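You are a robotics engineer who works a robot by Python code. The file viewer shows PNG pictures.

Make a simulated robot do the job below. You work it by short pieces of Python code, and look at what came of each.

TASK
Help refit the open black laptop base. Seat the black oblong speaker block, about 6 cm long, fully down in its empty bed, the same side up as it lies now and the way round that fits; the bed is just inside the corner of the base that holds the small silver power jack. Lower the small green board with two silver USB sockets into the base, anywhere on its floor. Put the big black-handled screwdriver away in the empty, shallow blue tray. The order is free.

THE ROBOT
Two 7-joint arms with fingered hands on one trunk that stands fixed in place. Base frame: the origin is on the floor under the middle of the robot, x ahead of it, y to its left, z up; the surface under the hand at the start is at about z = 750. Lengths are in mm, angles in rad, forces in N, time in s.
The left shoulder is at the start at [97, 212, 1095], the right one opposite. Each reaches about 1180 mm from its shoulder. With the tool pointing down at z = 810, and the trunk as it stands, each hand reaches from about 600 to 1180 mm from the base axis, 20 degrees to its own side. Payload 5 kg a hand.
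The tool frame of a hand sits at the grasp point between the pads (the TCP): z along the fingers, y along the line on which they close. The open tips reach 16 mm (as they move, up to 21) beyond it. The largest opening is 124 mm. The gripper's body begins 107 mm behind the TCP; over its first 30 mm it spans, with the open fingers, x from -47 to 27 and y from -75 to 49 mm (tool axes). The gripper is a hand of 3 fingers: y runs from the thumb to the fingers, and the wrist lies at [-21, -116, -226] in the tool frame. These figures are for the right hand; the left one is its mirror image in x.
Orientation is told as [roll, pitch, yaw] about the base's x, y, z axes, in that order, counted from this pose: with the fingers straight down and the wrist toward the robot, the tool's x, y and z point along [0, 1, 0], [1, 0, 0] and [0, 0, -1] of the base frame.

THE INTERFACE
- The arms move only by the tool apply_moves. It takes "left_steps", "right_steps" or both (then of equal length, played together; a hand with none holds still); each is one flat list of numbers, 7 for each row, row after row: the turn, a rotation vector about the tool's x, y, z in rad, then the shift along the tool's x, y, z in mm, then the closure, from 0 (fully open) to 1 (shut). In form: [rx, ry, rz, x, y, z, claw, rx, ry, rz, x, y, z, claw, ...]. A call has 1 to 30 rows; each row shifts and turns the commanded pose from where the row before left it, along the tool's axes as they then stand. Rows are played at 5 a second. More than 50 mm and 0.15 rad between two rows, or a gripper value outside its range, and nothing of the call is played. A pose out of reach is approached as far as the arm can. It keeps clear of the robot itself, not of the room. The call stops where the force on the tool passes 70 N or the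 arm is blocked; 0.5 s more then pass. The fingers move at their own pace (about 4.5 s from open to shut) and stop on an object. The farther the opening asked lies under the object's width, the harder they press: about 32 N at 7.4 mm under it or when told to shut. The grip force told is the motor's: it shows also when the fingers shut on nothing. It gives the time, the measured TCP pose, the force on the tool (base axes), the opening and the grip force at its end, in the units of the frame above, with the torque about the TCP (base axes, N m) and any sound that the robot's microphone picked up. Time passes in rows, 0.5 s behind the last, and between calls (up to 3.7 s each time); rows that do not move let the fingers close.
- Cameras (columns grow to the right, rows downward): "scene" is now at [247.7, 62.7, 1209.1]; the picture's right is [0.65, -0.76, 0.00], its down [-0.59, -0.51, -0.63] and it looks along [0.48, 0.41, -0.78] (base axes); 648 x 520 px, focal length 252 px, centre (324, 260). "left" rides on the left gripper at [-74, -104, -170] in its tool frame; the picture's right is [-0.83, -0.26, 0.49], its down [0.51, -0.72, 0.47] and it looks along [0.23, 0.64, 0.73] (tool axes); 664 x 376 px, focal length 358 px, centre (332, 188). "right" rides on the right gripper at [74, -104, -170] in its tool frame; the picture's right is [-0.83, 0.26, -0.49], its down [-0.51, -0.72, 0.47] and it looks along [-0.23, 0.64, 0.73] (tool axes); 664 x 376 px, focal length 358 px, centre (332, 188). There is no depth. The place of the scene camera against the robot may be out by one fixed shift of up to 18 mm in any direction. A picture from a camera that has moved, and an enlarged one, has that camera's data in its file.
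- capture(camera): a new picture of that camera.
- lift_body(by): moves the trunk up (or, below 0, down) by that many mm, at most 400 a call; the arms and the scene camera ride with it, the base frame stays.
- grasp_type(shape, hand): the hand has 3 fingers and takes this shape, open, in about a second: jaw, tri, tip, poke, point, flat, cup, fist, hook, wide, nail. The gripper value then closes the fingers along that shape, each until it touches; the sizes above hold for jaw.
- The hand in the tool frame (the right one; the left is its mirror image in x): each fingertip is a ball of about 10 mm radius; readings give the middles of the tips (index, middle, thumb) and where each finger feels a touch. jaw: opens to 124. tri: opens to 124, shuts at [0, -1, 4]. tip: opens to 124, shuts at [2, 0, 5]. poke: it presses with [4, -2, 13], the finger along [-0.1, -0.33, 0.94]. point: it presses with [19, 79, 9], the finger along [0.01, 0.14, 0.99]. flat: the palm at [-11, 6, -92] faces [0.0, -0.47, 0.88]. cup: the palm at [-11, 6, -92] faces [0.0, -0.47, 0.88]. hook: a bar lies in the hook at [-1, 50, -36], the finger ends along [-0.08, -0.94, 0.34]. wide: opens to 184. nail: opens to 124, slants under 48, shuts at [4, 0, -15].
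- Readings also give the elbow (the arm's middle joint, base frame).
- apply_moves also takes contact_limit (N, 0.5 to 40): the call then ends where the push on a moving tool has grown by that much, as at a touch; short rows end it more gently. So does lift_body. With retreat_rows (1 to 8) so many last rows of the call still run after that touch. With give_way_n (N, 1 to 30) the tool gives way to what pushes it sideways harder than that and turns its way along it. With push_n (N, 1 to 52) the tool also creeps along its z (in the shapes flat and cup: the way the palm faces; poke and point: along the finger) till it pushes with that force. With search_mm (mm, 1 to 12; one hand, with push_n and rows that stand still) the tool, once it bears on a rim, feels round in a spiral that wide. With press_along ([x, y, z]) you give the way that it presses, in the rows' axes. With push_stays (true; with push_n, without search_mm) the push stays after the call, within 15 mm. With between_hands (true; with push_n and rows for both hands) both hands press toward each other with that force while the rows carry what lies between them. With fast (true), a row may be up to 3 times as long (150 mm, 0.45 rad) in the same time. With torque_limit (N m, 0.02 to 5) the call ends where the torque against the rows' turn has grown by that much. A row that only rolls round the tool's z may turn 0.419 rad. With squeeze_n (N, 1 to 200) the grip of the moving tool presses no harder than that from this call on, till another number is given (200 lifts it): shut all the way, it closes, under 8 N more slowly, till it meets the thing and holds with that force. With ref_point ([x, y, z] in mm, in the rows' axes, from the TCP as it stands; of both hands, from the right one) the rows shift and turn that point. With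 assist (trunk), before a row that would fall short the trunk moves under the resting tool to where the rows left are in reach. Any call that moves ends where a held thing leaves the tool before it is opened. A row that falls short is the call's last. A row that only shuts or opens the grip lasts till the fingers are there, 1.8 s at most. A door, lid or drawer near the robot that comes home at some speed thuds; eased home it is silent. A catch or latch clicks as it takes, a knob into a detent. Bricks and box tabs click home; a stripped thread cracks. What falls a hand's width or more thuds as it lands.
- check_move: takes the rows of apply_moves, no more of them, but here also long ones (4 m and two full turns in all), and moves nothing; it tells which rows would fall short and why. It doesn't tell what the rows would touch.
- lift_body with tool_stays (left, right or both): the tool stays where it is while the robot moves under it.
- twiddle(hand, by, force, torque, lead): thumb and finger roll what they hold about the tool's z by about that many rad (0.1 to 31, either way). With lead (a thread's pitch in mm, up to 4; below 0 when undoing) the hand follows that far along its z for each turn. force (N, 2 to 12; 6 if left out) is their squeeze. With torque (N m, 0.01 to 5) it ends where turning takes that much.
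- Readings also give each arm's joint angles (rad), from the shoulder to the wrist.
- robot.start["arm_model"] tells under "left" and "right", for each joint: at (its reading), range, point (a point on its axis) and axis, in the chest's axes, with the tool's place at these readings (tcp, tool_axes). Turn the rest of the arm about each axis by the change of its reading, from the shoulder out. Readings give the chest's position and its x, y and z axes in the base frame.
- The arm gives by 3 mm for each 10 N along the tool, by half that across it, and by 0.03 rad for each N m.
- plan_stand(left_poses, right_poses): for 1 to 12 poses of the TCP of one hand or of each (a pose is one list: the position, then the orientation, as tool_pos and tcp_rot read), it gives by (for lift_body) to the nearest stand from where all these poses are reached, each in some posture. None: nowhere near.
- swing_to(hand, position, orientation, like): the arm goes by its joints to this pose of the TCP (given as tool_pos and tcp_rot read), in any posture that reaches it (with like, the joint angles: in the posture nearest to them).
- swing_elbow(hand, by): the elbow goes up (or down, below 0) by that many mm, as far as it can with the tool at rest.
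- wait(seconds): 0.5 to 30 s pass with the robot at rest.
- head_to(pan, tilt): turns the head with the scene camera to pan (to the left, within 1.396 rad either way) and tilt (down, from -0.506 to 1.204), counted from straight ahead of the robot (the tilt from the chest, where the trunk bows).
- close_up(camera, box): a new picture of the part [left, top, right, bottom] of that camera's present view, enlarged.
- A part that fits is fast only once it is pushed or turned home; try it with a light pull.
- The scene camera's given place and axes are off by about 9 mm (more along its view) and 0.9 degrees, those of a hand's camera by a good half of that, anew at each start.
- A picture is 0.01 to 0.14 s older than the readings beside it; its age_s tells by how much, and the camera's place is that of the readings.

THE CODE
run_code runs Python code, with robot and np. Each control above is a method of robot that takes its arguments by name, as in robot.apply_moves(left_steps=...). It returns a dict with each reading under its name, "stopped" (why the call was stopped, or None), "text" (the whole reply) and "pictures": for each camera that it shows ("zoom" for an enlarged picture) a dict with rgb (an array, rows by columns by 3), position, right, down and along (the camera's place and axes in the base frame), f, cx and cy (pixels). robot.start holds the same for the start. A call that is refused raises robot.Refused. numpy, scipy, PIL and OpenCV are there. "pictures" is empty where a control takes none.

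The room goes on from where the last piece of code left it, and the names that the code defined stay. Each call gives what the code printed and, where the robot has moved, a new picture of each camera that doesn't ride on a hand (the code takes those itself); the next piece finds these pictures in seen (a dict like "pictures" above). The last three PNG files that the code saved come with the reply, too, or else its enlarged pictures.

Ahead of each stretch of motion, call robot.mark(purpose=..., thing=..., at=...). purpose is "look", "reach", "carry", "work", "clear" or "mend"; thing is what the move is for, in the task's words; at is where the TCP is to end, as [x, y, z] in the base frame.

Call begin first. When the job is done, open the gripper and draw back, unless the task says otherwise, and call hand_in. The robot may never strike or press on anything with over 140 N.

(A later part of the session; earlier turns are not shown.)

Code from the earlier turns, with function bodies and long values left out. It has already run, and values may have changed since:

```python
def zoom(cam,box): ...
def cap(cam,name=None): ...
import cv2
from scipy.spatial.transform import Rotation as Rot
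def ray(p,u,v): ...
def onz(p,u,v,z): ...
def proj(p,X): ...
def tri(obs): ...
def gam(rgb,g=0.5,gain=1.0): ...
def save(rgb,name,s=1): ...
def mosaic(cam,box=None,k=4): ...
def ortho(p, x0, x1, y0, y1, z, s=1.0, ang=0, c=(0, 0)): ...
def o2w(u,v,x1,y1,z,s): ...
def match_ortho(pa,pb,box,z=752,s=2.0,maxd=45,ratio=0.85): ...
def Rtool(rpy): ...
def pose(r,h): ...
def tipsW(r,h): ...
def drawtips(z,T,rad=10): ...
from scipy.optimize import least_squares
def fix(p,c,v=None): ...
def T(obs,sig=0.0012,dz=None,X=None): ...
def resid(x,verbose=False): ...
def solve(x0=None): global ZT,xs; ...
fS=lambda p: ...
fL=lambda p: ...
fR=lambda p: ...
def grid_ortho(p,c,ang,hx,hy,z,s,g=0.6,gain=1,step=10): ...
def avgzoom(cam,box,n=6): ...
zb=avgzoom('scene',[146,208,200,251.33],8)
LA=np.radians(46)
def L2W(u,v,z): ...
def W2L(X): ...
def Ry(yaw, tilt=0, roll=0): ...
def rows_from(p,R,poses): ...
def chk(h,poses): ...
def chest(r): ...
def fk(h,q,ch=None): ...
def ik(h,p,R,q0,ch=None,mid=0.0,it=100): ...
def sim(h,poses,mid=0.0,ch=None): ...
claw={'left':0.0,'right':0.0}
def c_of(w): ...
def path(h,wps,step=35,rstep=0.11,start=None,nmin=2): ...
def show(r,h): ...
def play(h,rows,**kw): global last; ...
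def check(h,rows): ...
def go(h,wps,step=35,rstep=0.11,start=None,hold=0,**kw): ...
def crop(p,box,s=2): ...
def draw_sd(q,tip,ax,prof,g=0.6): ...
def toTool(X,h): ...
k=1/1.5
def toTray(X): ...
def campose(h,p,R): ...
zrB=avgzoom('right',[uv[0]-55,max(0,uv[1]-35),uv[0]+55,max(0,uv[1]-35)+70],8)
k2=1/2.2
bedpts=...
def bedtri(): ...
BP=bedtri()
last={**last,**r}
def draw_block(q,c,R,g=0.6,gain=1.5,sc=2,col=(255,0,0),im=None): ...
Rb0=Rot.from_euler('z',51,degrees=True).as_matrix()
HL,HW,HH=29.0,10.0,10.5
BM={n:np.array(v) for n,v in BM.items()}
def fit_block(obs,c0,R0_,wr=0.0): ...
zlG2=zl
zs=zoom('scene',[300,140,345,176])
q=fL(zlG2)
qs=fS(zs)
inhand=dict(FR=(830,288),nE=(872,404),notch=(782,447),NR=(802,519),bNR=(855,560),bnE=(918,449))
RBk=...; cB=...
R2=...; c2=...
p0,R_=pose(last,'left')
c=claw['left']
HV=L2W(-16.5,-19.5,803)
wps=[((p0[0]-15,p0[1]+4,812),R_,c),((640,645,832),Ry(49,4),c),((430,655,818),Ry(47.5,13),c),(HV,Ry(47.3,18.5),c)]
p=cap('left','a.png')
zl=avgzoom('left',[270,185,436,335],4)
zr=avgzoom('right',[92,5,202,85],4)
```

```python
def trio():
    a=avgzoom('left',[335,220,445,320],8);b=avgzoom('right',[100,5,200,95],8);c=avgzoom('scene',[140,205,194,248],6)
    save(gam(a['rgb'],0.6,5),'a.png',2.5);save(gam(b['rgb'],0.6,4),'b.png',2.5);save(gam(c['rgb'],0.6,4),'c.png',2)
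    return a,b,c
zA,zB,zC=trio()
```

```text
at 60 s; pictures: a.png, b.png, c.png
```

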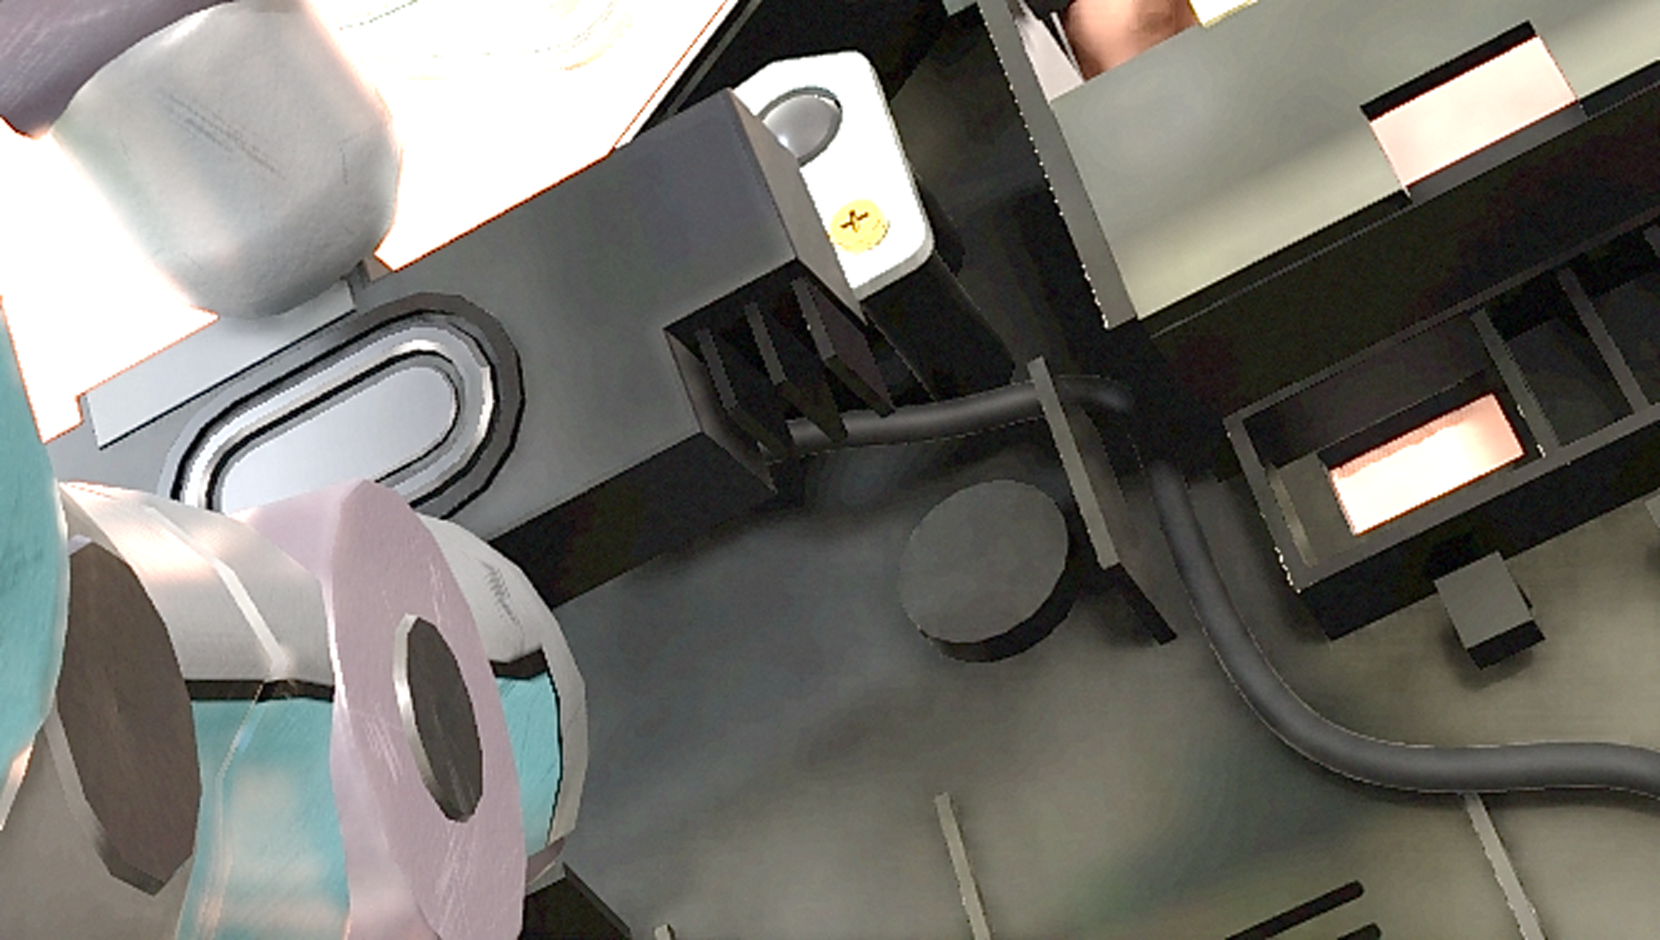

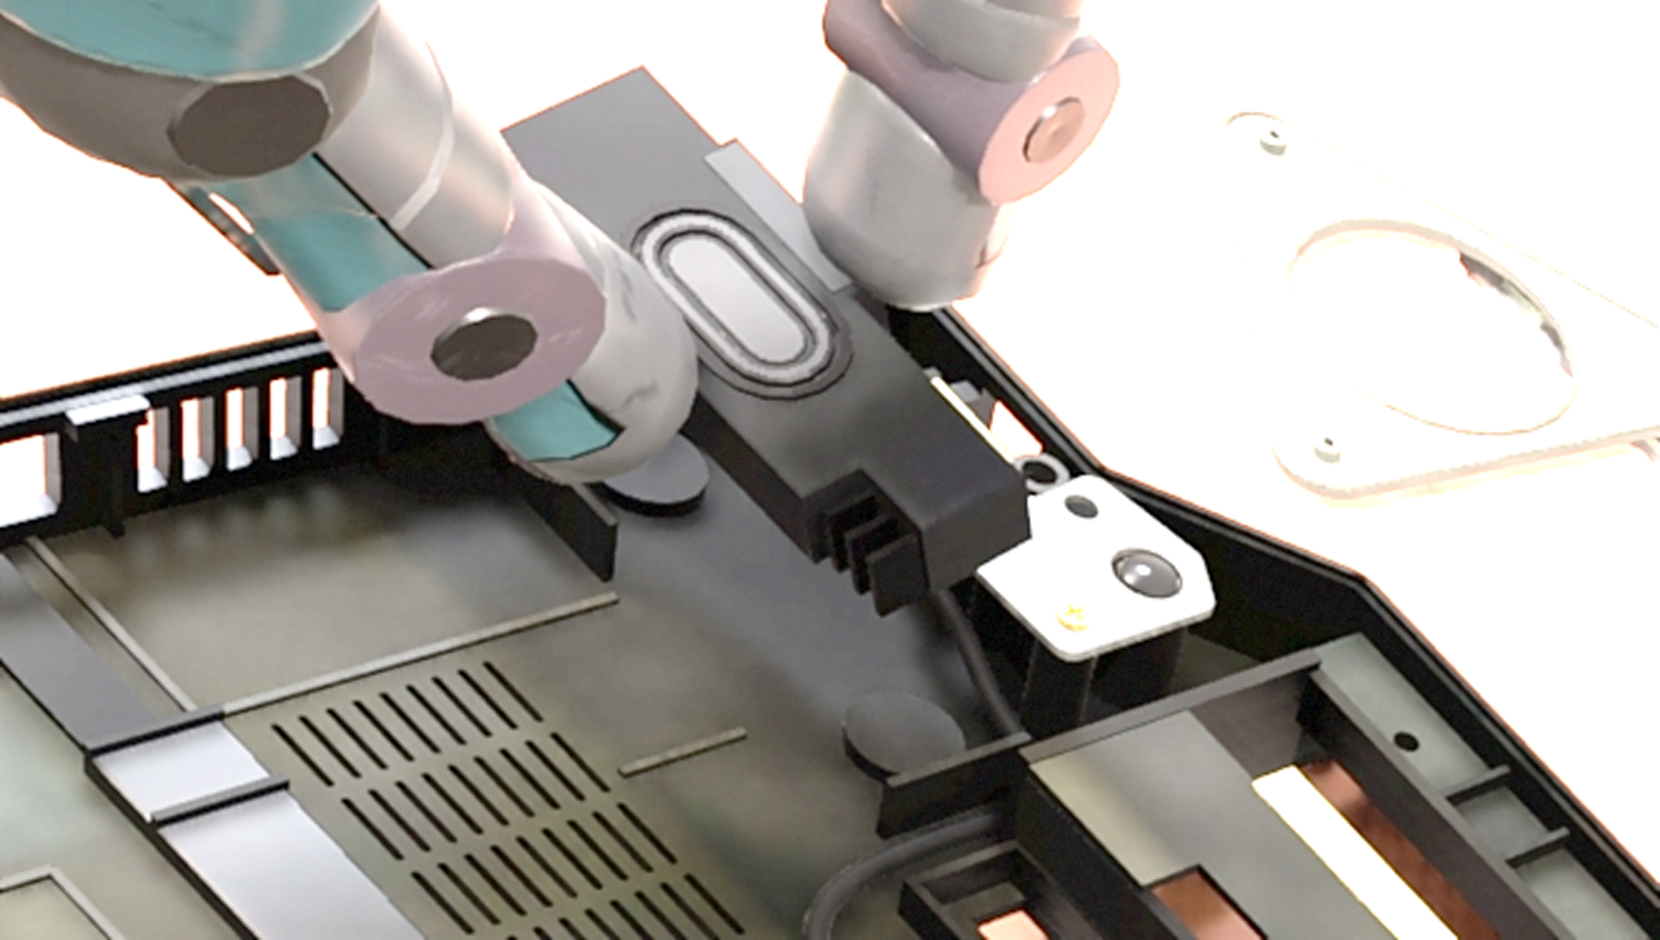

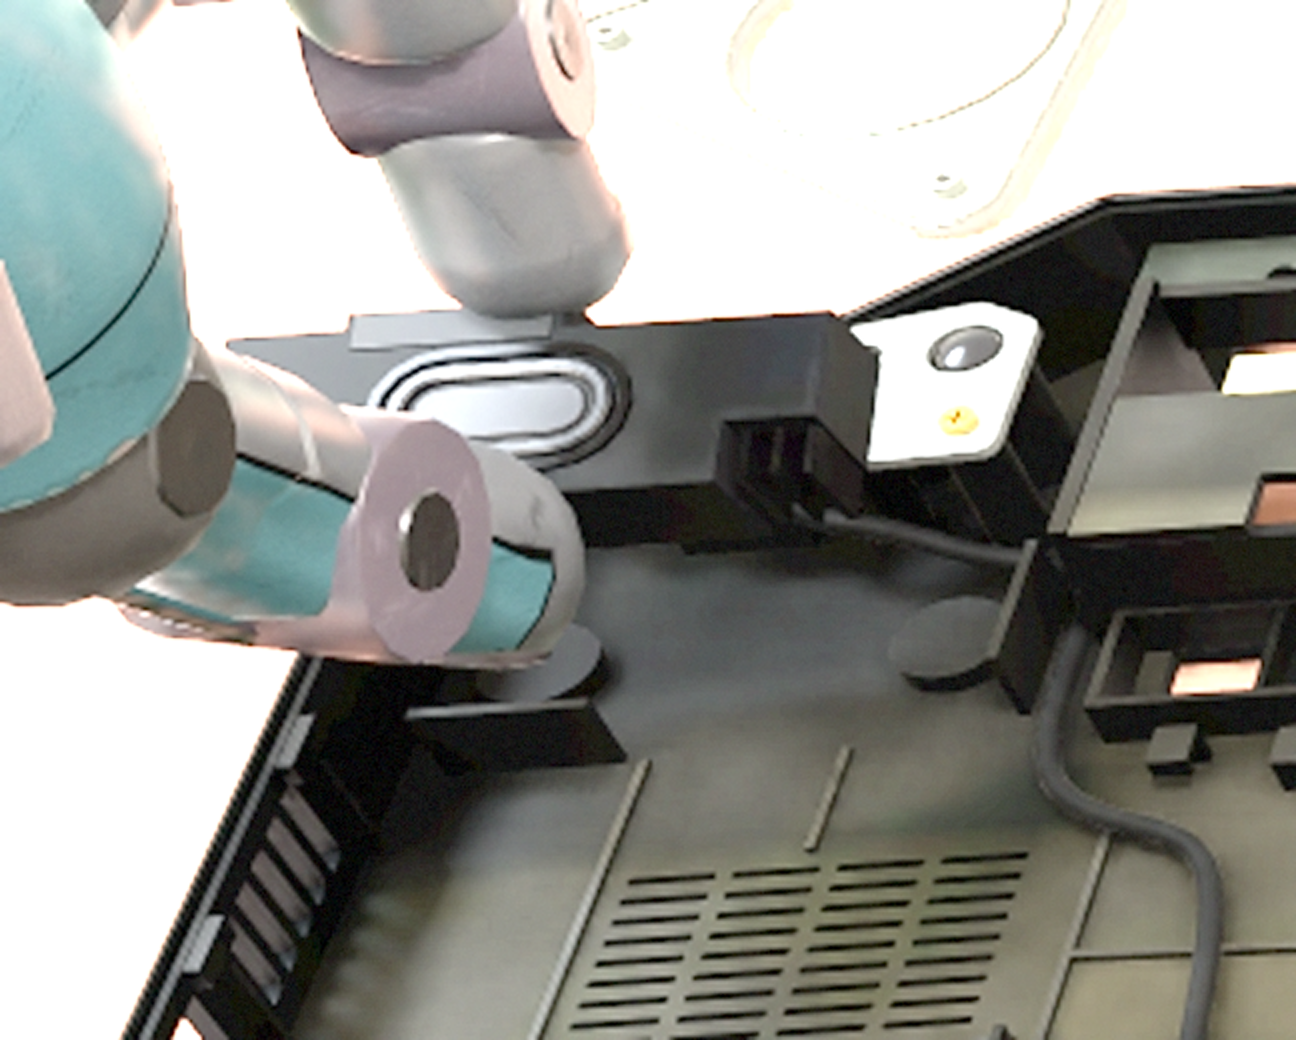

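```python
def sc_(d,s_): return {n:(u/s_,v/s_) for n,(u,v) in d.items()}
views=[
 dict(q=fS(zb),bed=sc_({n:v[0] for n,v in bedpts.items() if n not in('plFL','plFR','lrib','vent2','rib1')},2.2),blk={},k=None),
 dict(q=fR(zrB),bed=sc_({n:v[1] for n,v in bedpts.items() if n not in('plFL','plFR','lrib','vent2','rib1')},2.2),blk={},k=None),
 dict(q=fL(zA),k=0,bed=sc_(dict(rwTN_in=(1101,569),rwTN_out=(1118,562),rwTF_in=(1028,363),rwBN_out=(1178,636),padR=(984,561),screw=(855,219),rib2=(941,795),bat=(1139,319),vent2=(1362,887),fwTR_in=(566,862)),2.5),
      blk=sc_(dict(FR=(728,88),nE=(797,258),notch=(665,329),NR=(700,432),bNR=(779,493),bnE=(868,323)),2.5)),
 dict(q=fR(zB),k=0,bed=sc_(dict(rwTN_in=(887,776),rwTN_out=(896,787),rwTF_in=(1023,732),rwBN_out=(887,839),padR=(904,734),screw=(1074,613),rib2=(744,733),rib2n=(621,771),bat=(1030,765),vent1=(487,663),fwTR_in=(620,522),fwBR_out=(605,582),h2=(1081,506)),2.5),
      blk=sc_(dict(FL=(644,66),FR=(1026,474),nE=(921,528),notch=(862,468),NR=(803,499),bNR=(813,564),bFR=(1031,537),bnE=(929,593)),2.5)),
 dict(q=fS(zC),k=0,bed=sc_(dict(rwTN_in=(985,657),rwTN_out=(997,656),rwTF_in=(1026,539),rwBN_out=(1031,713),padR=(951,637),screw=(957,417),rib2=(848,747),rib2n=(810,849),bat=(1068,535),vent1=(629,883),vent2=(1027,855),fwTR_in=(590,698),fwBR_out=(628,761),fwTL_in=(409,710)),2),
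      blk=sc_(dict(FL=(229,341),FR=(832,312),nE=(816,417),notch=(724,421),NR=(714,484),bFR=(879,357)),2))]
def local_ba(views,nk,init,dims=True):
    names=sorted({n for v in views for n in v['bed']}); X0=np.array([BP[n] for n in names]); ix={n:i for i,n in enumerate(names)}
    def unpack(x):
        cams=x[:6*len(views)].reshape(-1,6); o=6*len(views)
        X=X0+x[o:o+3*len(names)].reshape(-1,3); o+=3*len(names)
        bl=[(init[j][0]+x[o+6*j:o+6*j+3],init[j][1]@Rot.from_rotvec(x[o+6*j+3:o+6*j+6]*0.02).as_matrix()) for j in range(nk)]
        return cams,X,bl,1+x[-4:-1]*0.01,x[-1]*0.01
    def f(x,ret=False):
        cams,X,bl,scl,da=unpack(x); out=[];Q=[]
        for v,cv in zip(views,cams):
            q=fix(v['q'],None,cv*[1.5,1.5,1.5,.003,.003,.003]);Q.append(q); dist=np.linalg.norm(X0[0]-q['position']); sg=0.05+dist*0.0002
            P=[X[ix[n]] for n in v['bed']]+[bl[v['k']][0]+bl[v['k']][1]@(BM[n]*scl) for n in v['blk']]
            out.append(((proj(q,P)-np.array(list(v['bed'].values())+list(v['blk'].values())))/q['f']*dist/sg).ravel()); out.append(cv)
        Lc=W2L(X); Lc[:,0],Lc[:,1]=Lc[:,0]+da*Lc[:,1],Lc[:,1]-da*Lc[:,0]; g=lambda n,i:Lc[ix[n],i]
        con=[g('rwTN_in',2)-g('rwTF_in',2),g('rwTN_in',1)-g('rwTF_in',1),g('rwTN_in',2)-g('fwTR_in',2),g('fwTL_in',2)-g('fwTR_in',2),g('fwTL_in',0)-g('fwTR_in',0),g('padL',2)-g('padR',2),g('padL',0)-g('padR',0),g('rwTN_out',0)-g('rwBN_out',0),g('rwTN_out',1)-g('rwBN_out',1),g('fwBR_out',2)-g('rwBN_out',2),g('vent1',0)-g('vent2',0),g('vent1',2)-g('vent2',2),g('vent1',2)-g('rwBN_out',2),g('rib2',1)-g('rib2n',1),g('rib2',2)-g('rib2n',2)]
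        out.append(np.array(con)/0.1); out.append(x[-4:])
        return (Q,dict(zip(names,X)),bl,scl,da) if ret else np.concatenate(out)
    sol=least_squares(f,np.zeros(6*len(views)+3*len(names)+6*nk+4),loss='soft_l1')
    print('cost',sol.cost); return f(sol.x,True)
RL=Rot.from_euler('z',LA).as_matrix()
def report(c,R,scl=1):
    e=Rot.from_matrix(RL.T@R).as_euler('ZYX',degrees=True); print('block centre',W2L(c),'yaw,tilt,roll',e*[1,-1,1])
    for n,v in dict(frontL=(-HW,HL,0),frontR=(-HW,-HL,0),backL=(HW,HL,0),backR=(HW,-HL,0)).items(): print('   ',n,W2L(c+R@(np.array(v)*scl)))
p0,R_=pose(last,'left')
init=[(p0+R_@[-1,-1,19],Rot.from_euler('ZY',[46,-15],degrees=True).as_matrix())]
Q,BX,bl,scl,da=local_ba(views,1,init)
print(scl*[20,58,10.5],np.degrees(da))
for n in BX: print(n,W2L(BX[n]))
report(*bl[0],scl); print(toTool(bl[0][0],'left'),W2L(p0),W2L(tipsW(last,'left')))
save(draw_block(Q[3],*bl[0],gain=3),'a.png')
```

```text
cost 58.44302596421538
[19.44 57.14 10.42] 0.03387038172981494
bat [-10.42 -60.24 772.07]
clip [ -2.24   8.37 771.75]
clipn [ -8.98   8.75 770.99]
fwBR_out [-23.09 -12.53 756.06]
fwTL_in [-22.29   5.04 764.53]
fwTR_in [-22.26 -12.73 764.55]
fwTR_out [-23.52 -12.69 764.38]
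h1 [  8.8  -33.14 773.26]
h2 [ 17.65 -33.54 773.98]
jackBL [ 18.86  -9.62 769.95]
jackFL [  9.02  -9.34 769.54]
jackFR [  8.21 -23.62 770.11]
padL [-10.    -1.21 758.42]
padR [ -9.99 -42.76 758.4 ]
post [ 13.43  -1.68 768.61]
red [  8.26 -22.09 768.01]
rib2 [-23.61 -35.13 756.69]
rib2n [-38.12 -35.18 756.66]
rwBN_out [-19.64 -52.29 756.03]
rwTF_in [ -2.46 -51.17 764.58]
rwTN_in [-19.85 -51.13 764.57]
rwTN_out [-19.62 -52.24 764.24]
screw [  6.75 -45.71 773.9 ]
vent1 [-40.62 -17.92 756.03]
vent2 [-40.57 -57.01 756.06]
block centre [-12.6  -19.16 787.55] yaw,tilt,roll [-0.13 17.21  0.6 ]
    frontL [-21.91   9.43 784.96]
    frontR [-21.86 -47.71 784.39]
    backL [ -3.34   9.39 790.71]
    backR [ -3.29 -47.75 790.14]
[-0.85 -2.37 18.24] [-16.16 -18.39 805.6 ] [[  2.44 -20.65 807.49]
 [-42.15  -6.63 872.81]
 [-33.43 -19.7  795.49]]
at 60 s; pictures: a.png
```

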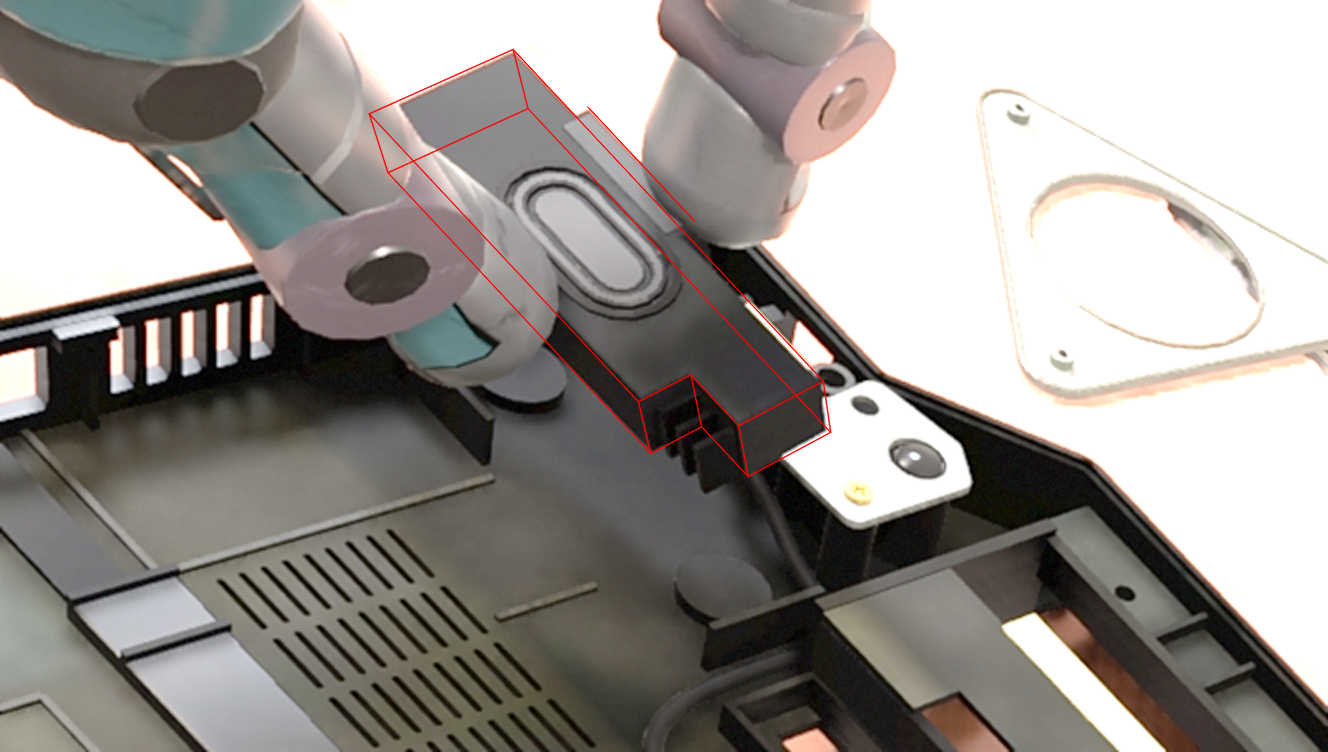

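```python
def plan_block(cur,fb_target,tilt,yaw=0,roll=0):
    c,R=cur; p0,R_=pose(last,'left')
    Rn=RL@Rot.from_euler('ZYX',[yaw,-tilt,roll],degrees=True).as_matrix()
    cn=L2W(*fb_target)-Rn@[-HW*scl[0],0,0]
    M=Rn@R.T
    return cn+M@(p0-c),M@R_
c=claw['left']
pa,Ra=plan_block(bl[0],(-20.5,-21.8,775),14.7)
pb,Rb=plan_block(bl[0],(-20.5,-21.8,768),14.7)
print(W2L(pa),W2L(pb))
go('left',[(pa,Ra,c),(pb,Rb,c)],step=3,rstep=0.02,contact_limit=2.0)
zA,zB,zC=trio()
```

```text
[-13.87 -20.85 795.65] [-13.87 -20.85 788.65]
8 rows: every row is in reach
t 61.3 stopped None | pos [360.9 647.  788.7] yaw,tilt,roll [47.15 15.93 -0.4 ] F [0.9, -0.3, 1.3] w 16.1 grip 11.3
    left_torque: [0.03, 0.0, -0.03]
    left_fingertips: [[-2.6, 18.2, 4.1], [12.3, -3.1, -71.9], [-1.4, -18.9, 3.0]]
    left_touch: [[-2.1, 10.9, 7.1], -, [-0.3, -10.9, 6.7]]
    left_joint angles: [-0.243, 0.552, 1.023, 2.48, 0.468, -1.262, 0.766]
    left_elbow: [-188.6, 488.9, 824.5]
    left joints allow a turn about the tool's z of: [4.189, -0.873]
    chest position: [80.6, 0.2, 1105.4]
at 61 s; pictures: scene, a.png, b.png, c.png
```

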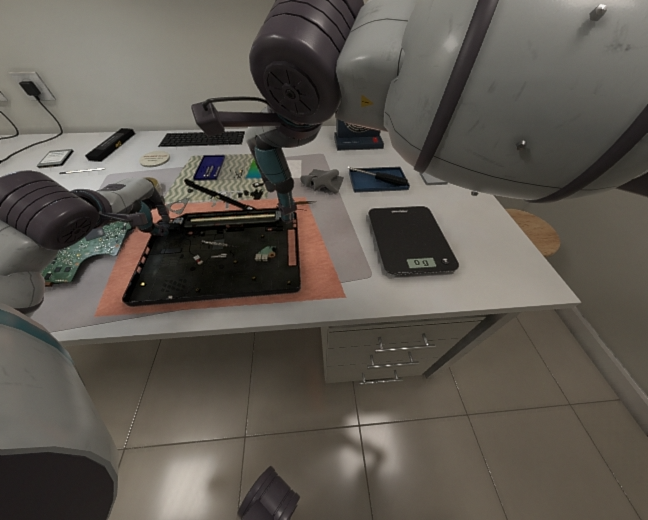

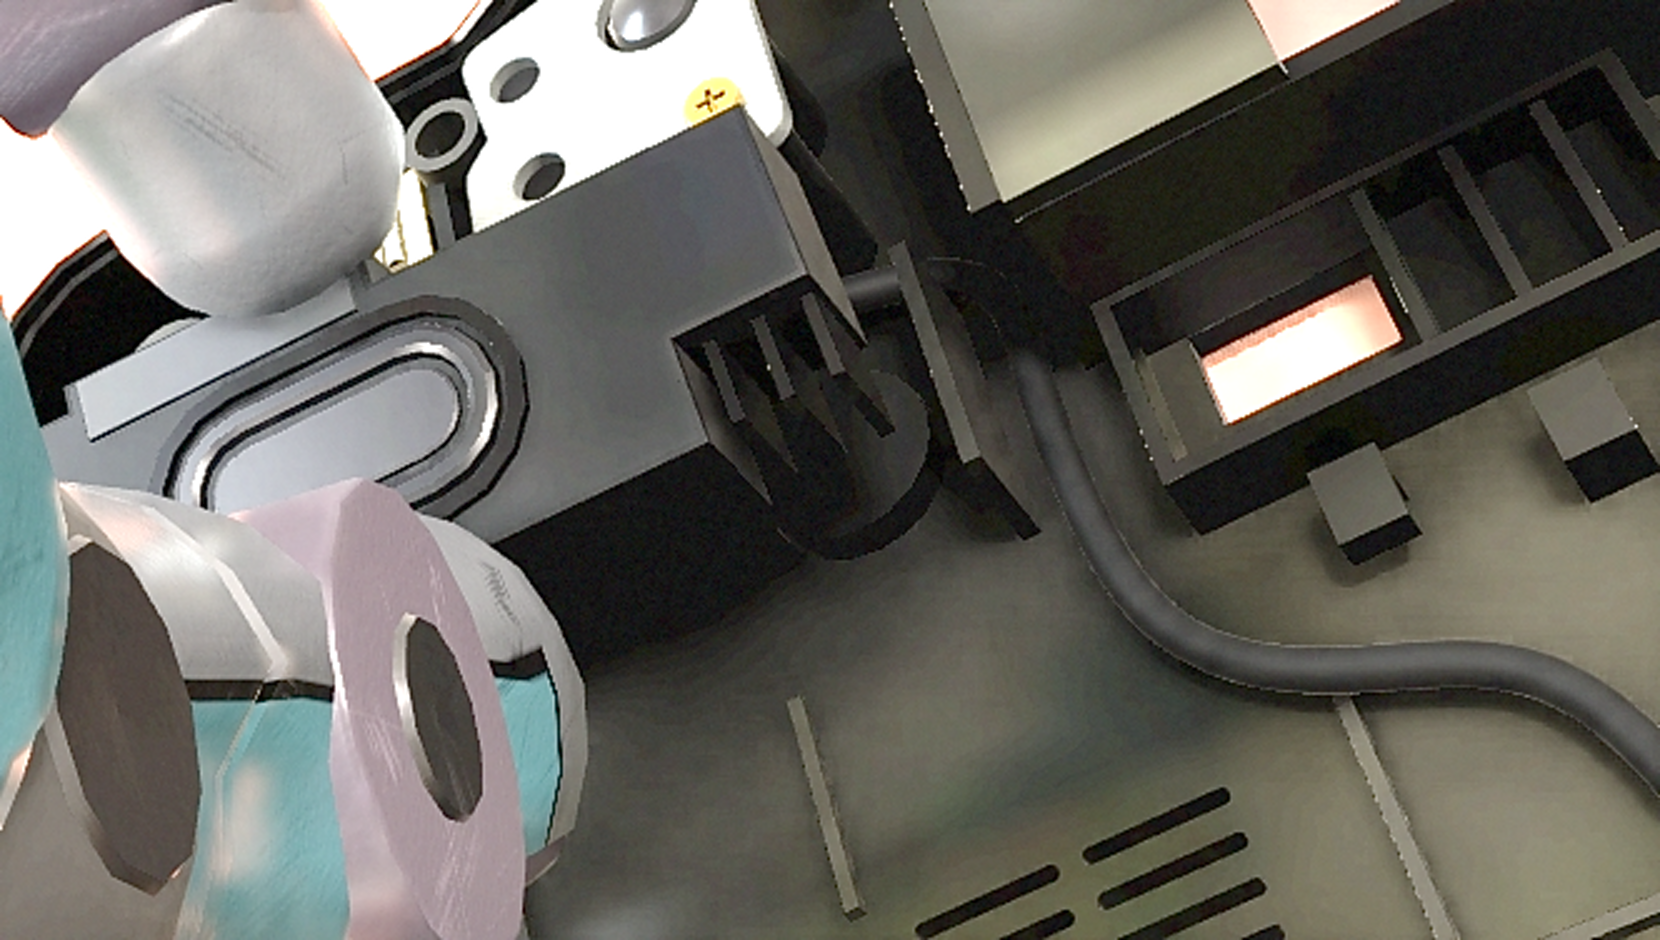

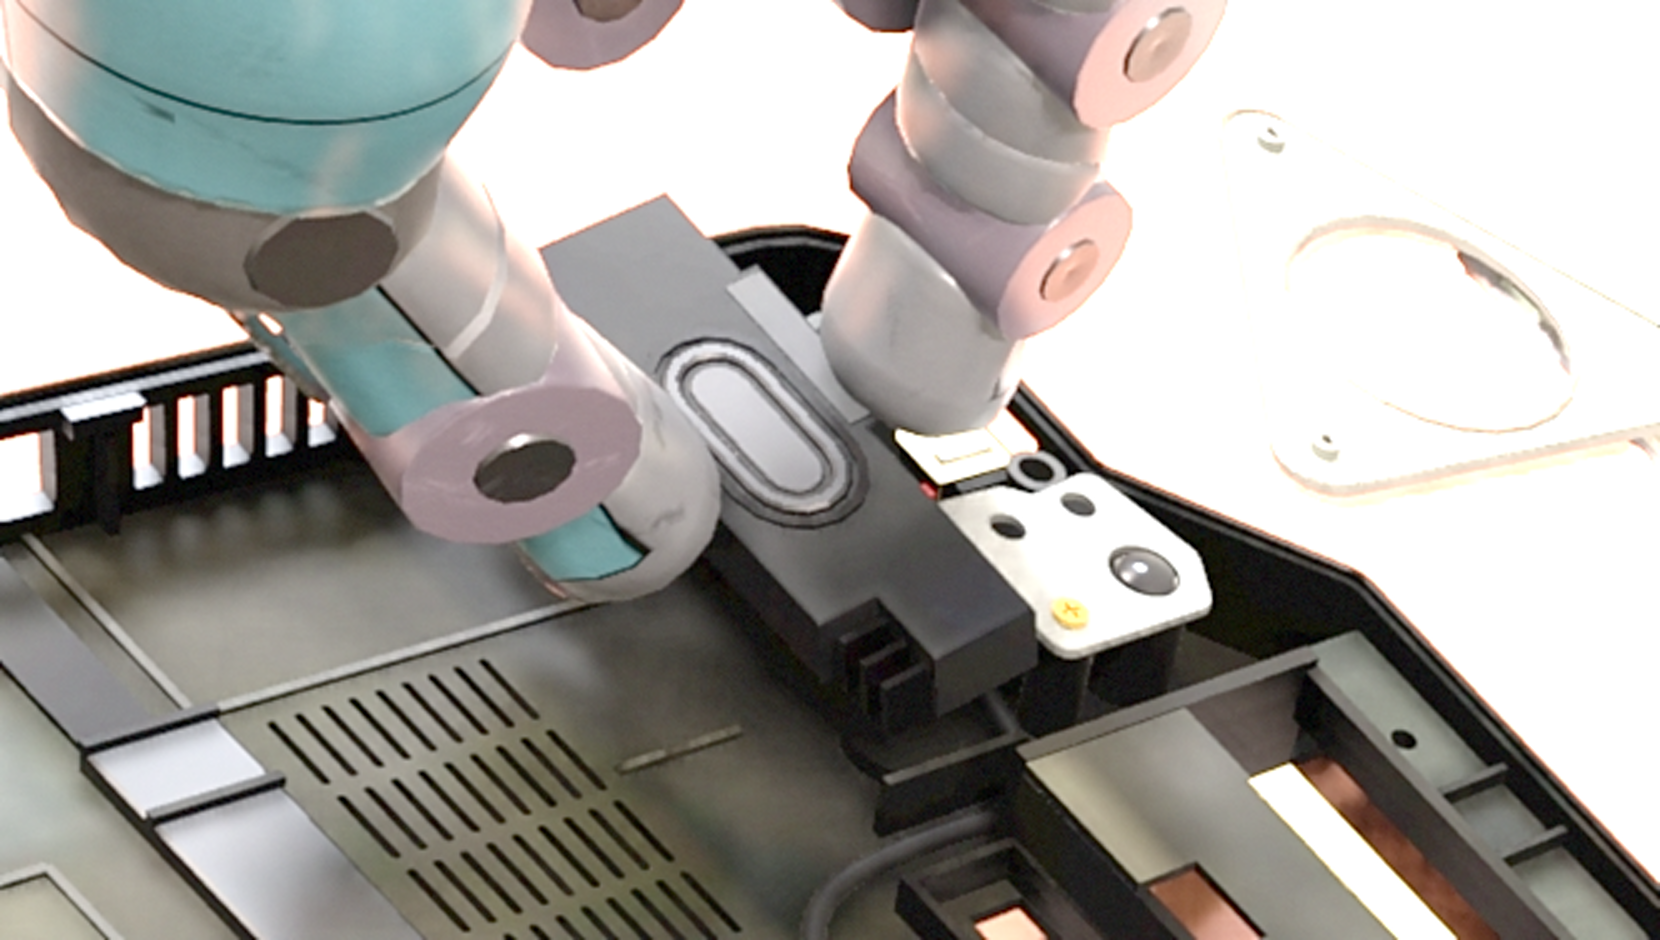

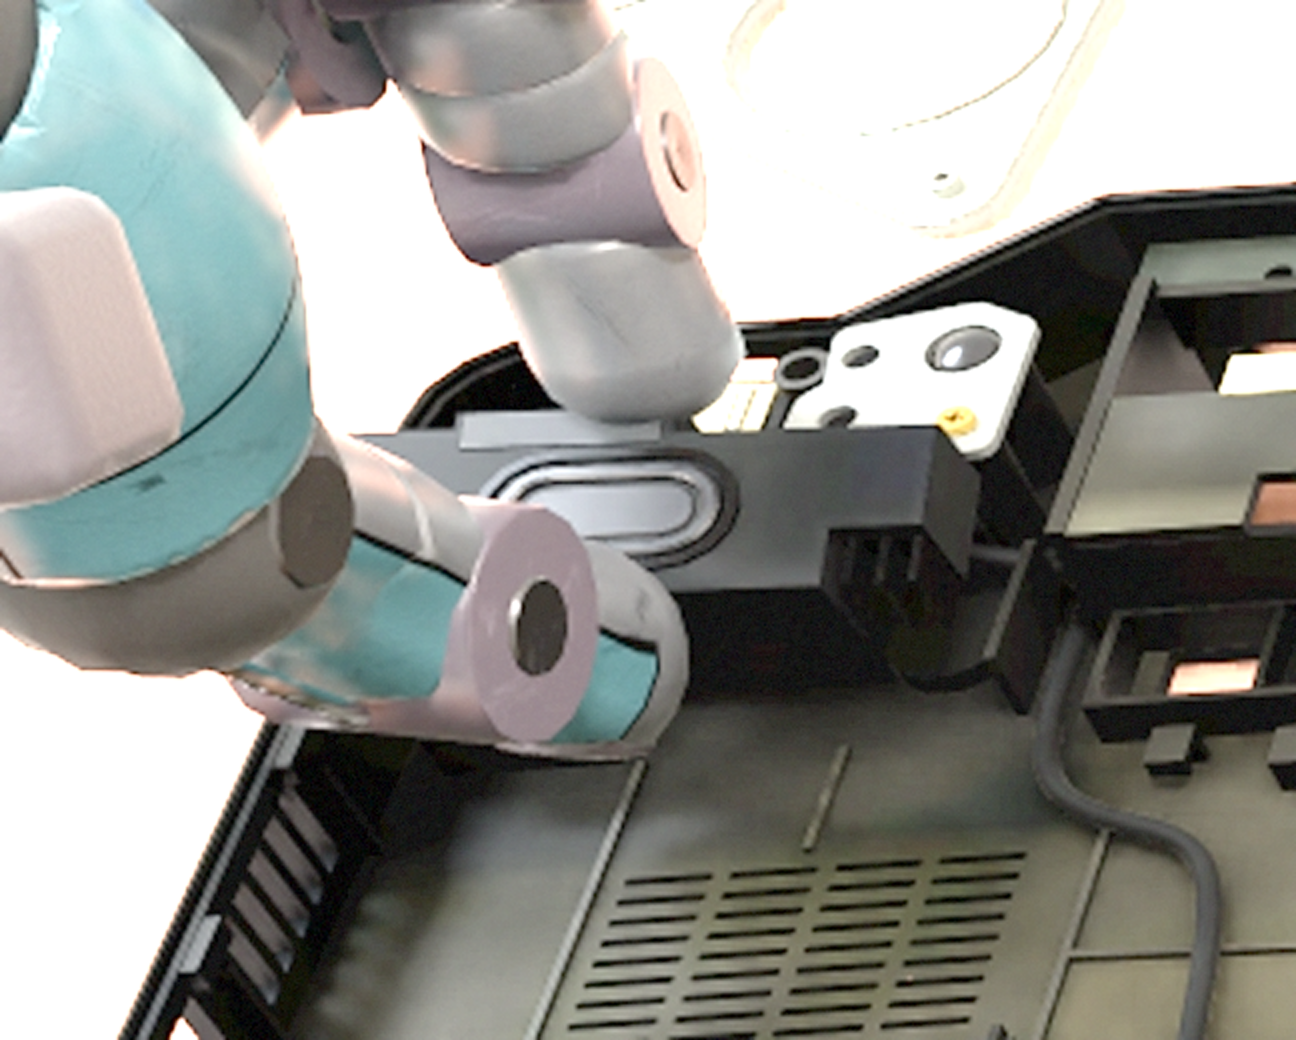

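```python
def shifted(v,du,dv): return {n:(a+du,b+dv) for n,(a,b) in v['bed'].items()}
def regshift(a,b,box):
    A=cv2.cvtColor(gam(a['rgb'],0.6,3),cv2.COLOR_RGB2GRAY).astype(np.float32)[box[1]:box[3],box[0]:box[2]]
    B_=cv2.cvtColor(gam(b['rgb'],0.6,3),cv2.COLOR_RGB2GRAY).astype(np.float32)[box[1]:box[3],box[0]:box[2]]
    W=np.eye(2,3,dtype=np.float32);cc_,W=cv2.findTransformECC(A,B_,W,cv2.MOTION_TRANSLATION); print('shift',W[:,2],round(cc_,3)); return W[:,2]
sB=regshift(views[3]['q'],zB,[425,190,660,376]); sC=regshift(views[4]['q'],zC,[500,100,648,520])
views+=[
 dict(q=fL(zA),k=1,bed=sc_(dict(rwTN_in=(964,464),rwTN_out=(983,455),rwTF_in=(889,248),rwBN_out=(1043,532),screw=(710,100),rib2=(795,700),rib2n=(851,909),bat=(1002,201),vent2=(1229,793),h1=(539,177),h2=(515,80)),2.5),
      blk=sc_(dict(FR=(742,103),nE=(807,273),notch=(674,341),NR=(708,443),bnE=(868,342)),2.5)),
 dict(q=fR(zB),k=1,bed=shifted(views[3],*sB),
      blk=sc_(dict(FL=(667,193),FR=(1036,611),nE=(934,658),notch=(877,597),NR=(818,625),bFR=(1037,668),bnE=(938,716)),2.5)),
 dict(q=fS(zC),k=1,bed=shifted(views[4],*sC),
      blk=sc_(dict(FR=(938,425),nE=(921,527),notch=(831,528),NR=(820,587),bFR=(979,470),bnE=(964,574)),2))]
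p0,R_=pose(last,'left')
init=[bl[0],(p0+R_@[-1,-2,18],Rot.from_euler('ZY',[46,-15],degrees=True).as_matrix())]
Q,BX,bl,scl,da=local_ba(views,2,init)
print(scl*[20,58,10.5],np.degrees(da))
for n in ('rwTN_in','rwTF_in','fwTL_in','fwTR_in','padL','padR','clip','clipn','h1'): print(n,W2L(BX[n]))
report(*bl[0],scl);report(*bl[1],scl); print(toTool(bl[1][0],'left'),W2L(p0))
# left side detail from the early clear views
for n,(a,b) in dict(clipTopFar=((296,499),(569,108)),clipTopNear=((273,555),(501,126)),clipOutFar=((277,500),(558,97)),clipOutNear=((254,556),(490,115)),c2far=((200,707),(294,172)),c2near=((176,767),(222,191)),ribTop=((303,548),(537,143))).items():
    X,res=tri([(Q[0],a[0]*k2,a[1]*k2),(Q[1],b[0]*k2,b[1]*k2)]);print(n,W2L(X),res[0])
zf=BX['vent1'][2]
print('rib foot',W2L(onz(Q[0],372*k2,648*k2,zf)),W2L(onz(Q[1],524*k2,249*k2,zf)),'wall foot',W2L(onz(Q[0],392*k2,560*k2,zf)),W2L(onz(Q[1],600*k2,208*k2,zf)))
save(draw_block(Q[6],*bl[1],gain=3),'a.png')
```

```text
shift [-1.06 -0.97] 0.998
shift [-1.1  -0.01] 0.997
cost 100.7044264667938
[19.28 57.25 10.37] 0.018499642281727863
rwTN_in [-21.19 -52.06 766.13]
rwTF_in [ -3.88 -52.09 766.17]
fwTL_in [-23.57   3.95 766.05]
fwTR_in [-23.54 -13.76 766.1 ]
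padL [-11.41  -2.36 760.07]
padR [-11.41 -43.71 760.06]
clip [ -3.57   7.31 773.19]
clipn [-10.27   7.69 772.42]
h1 [  7.71 -33.8  774.35]
block centre [-13.76 -20.08 788.87] yaw,tilt,roll [-0.36 17.33  0.3 ]
    frontL [-22.83   8.6  786.14]
    frontR [-23.1  -48.65 785.85]
    backL [ -4.43   8.49 791.88]
    backR [ -4.69 -48.76 791.6 ]
block centre [-10.84 -21.21 771.99] yaw,tilt,roll [-0.69 14.66  3.6 ]
    frontL [-20.28   7.47 771.29]
    frontR [-20.06 -49.67 767.81]
    backL [ -1.63   7.25 776.17]
    backR [ -1.41 -49.9  772.69]
[-0.91 -3.07 16.51] [-12.45 -20.22 788.7 ]
clipTopFar [ -3.52   7.34 773.13] 0.05193570781837976
clipTopNear [-10.23   7.72 772.37] 0.04963126536083982
clipOutFar [ -3.39   9.08 772.96] 0.03751693661936175
clipOutNear [-10.11   9.44 772.2 ] 0.04164774976939814
c2far [-31.32   7.02 773.4 ] 0.05452991639105113
c2near [-37.36   7.99 771.9 ] 0.015411026222147291
ribTop [ -6.52   7.43 769.65] 0.002030552731845829
rib foot [ -7.68   6.59 757.63] [ -7.6    6.43 757.63] wall foot [  4.49   8.37 757.63] [  2.44   8.9  757.63]
at 61 s; pictures: a.png
```

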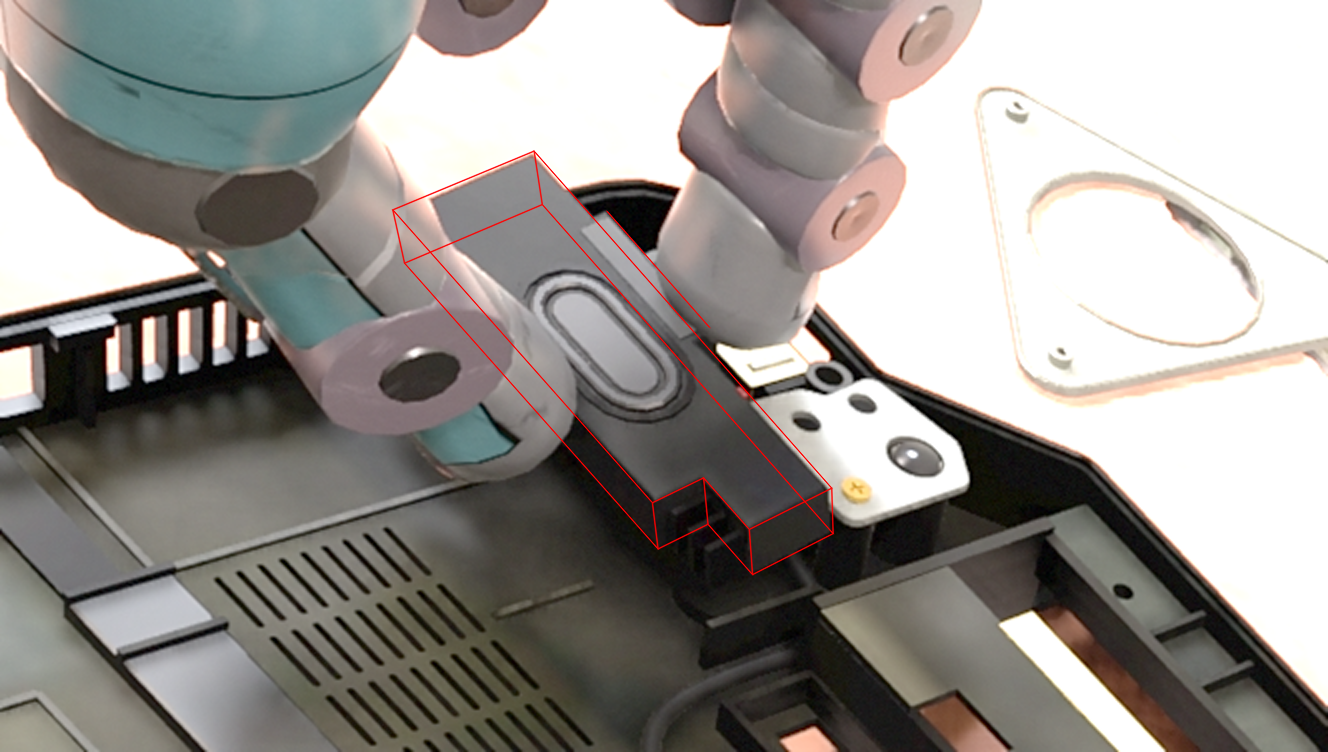

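```python
c=claw['left']
pa,Ra=plan_block(bl[1],(-21.3,-22.85,769.5),14.7,-0.5,3.3)
pb,Rb=plan_block(bl[1],(-21.4,-22.85,764.8),14.7,0,0.8)
p0,R_=pose(last,'left');print(W2L(p0),W2L(pa),W2L(pb))
go('left',[(pa,Ra,c),(pb,Rb,c)],step=1.5,rstep=0.02,contact_limit=2.0)
zA,zB,zC=trio()
```

```text
[-12.45 -20.22 788.7 ] [-13.59 -21.86 788.65] [-13.68 -21.07 783.89]
6 rows: every row is in reach
t 63.0 stopped None | pos [359.9 645.  782.9] yaw,tilt,roll [47.96 15.53 -3.09] F [0.1, 0.5, -0.5] w 16.1 grip 12.0
    left_torque: [-0.02, 0.0, 0.01]
    left_fingertips: [[-2.6, 18.2, 4.1], [12.3, -3.1, -71.9], [-1.4, -18.9, 3.0]]
    left_touch: [[-2.0, 10.5, 8.1], -, [-1.2, -11.4, 7.7]]
    left_joint angles: [-0.239, 0.524, 1.026, 2.47, 0.494, -1.225, 0.764]
    left_elbow: [-193.3, 476.4, 817.6]
    left joints allow a turn about the tool's z of: [4.189, -0.873]
    chest position: [80.6, 0.2, 1105.4]
at 63 s; pictures: scene, a.png, b.png, c.png
```

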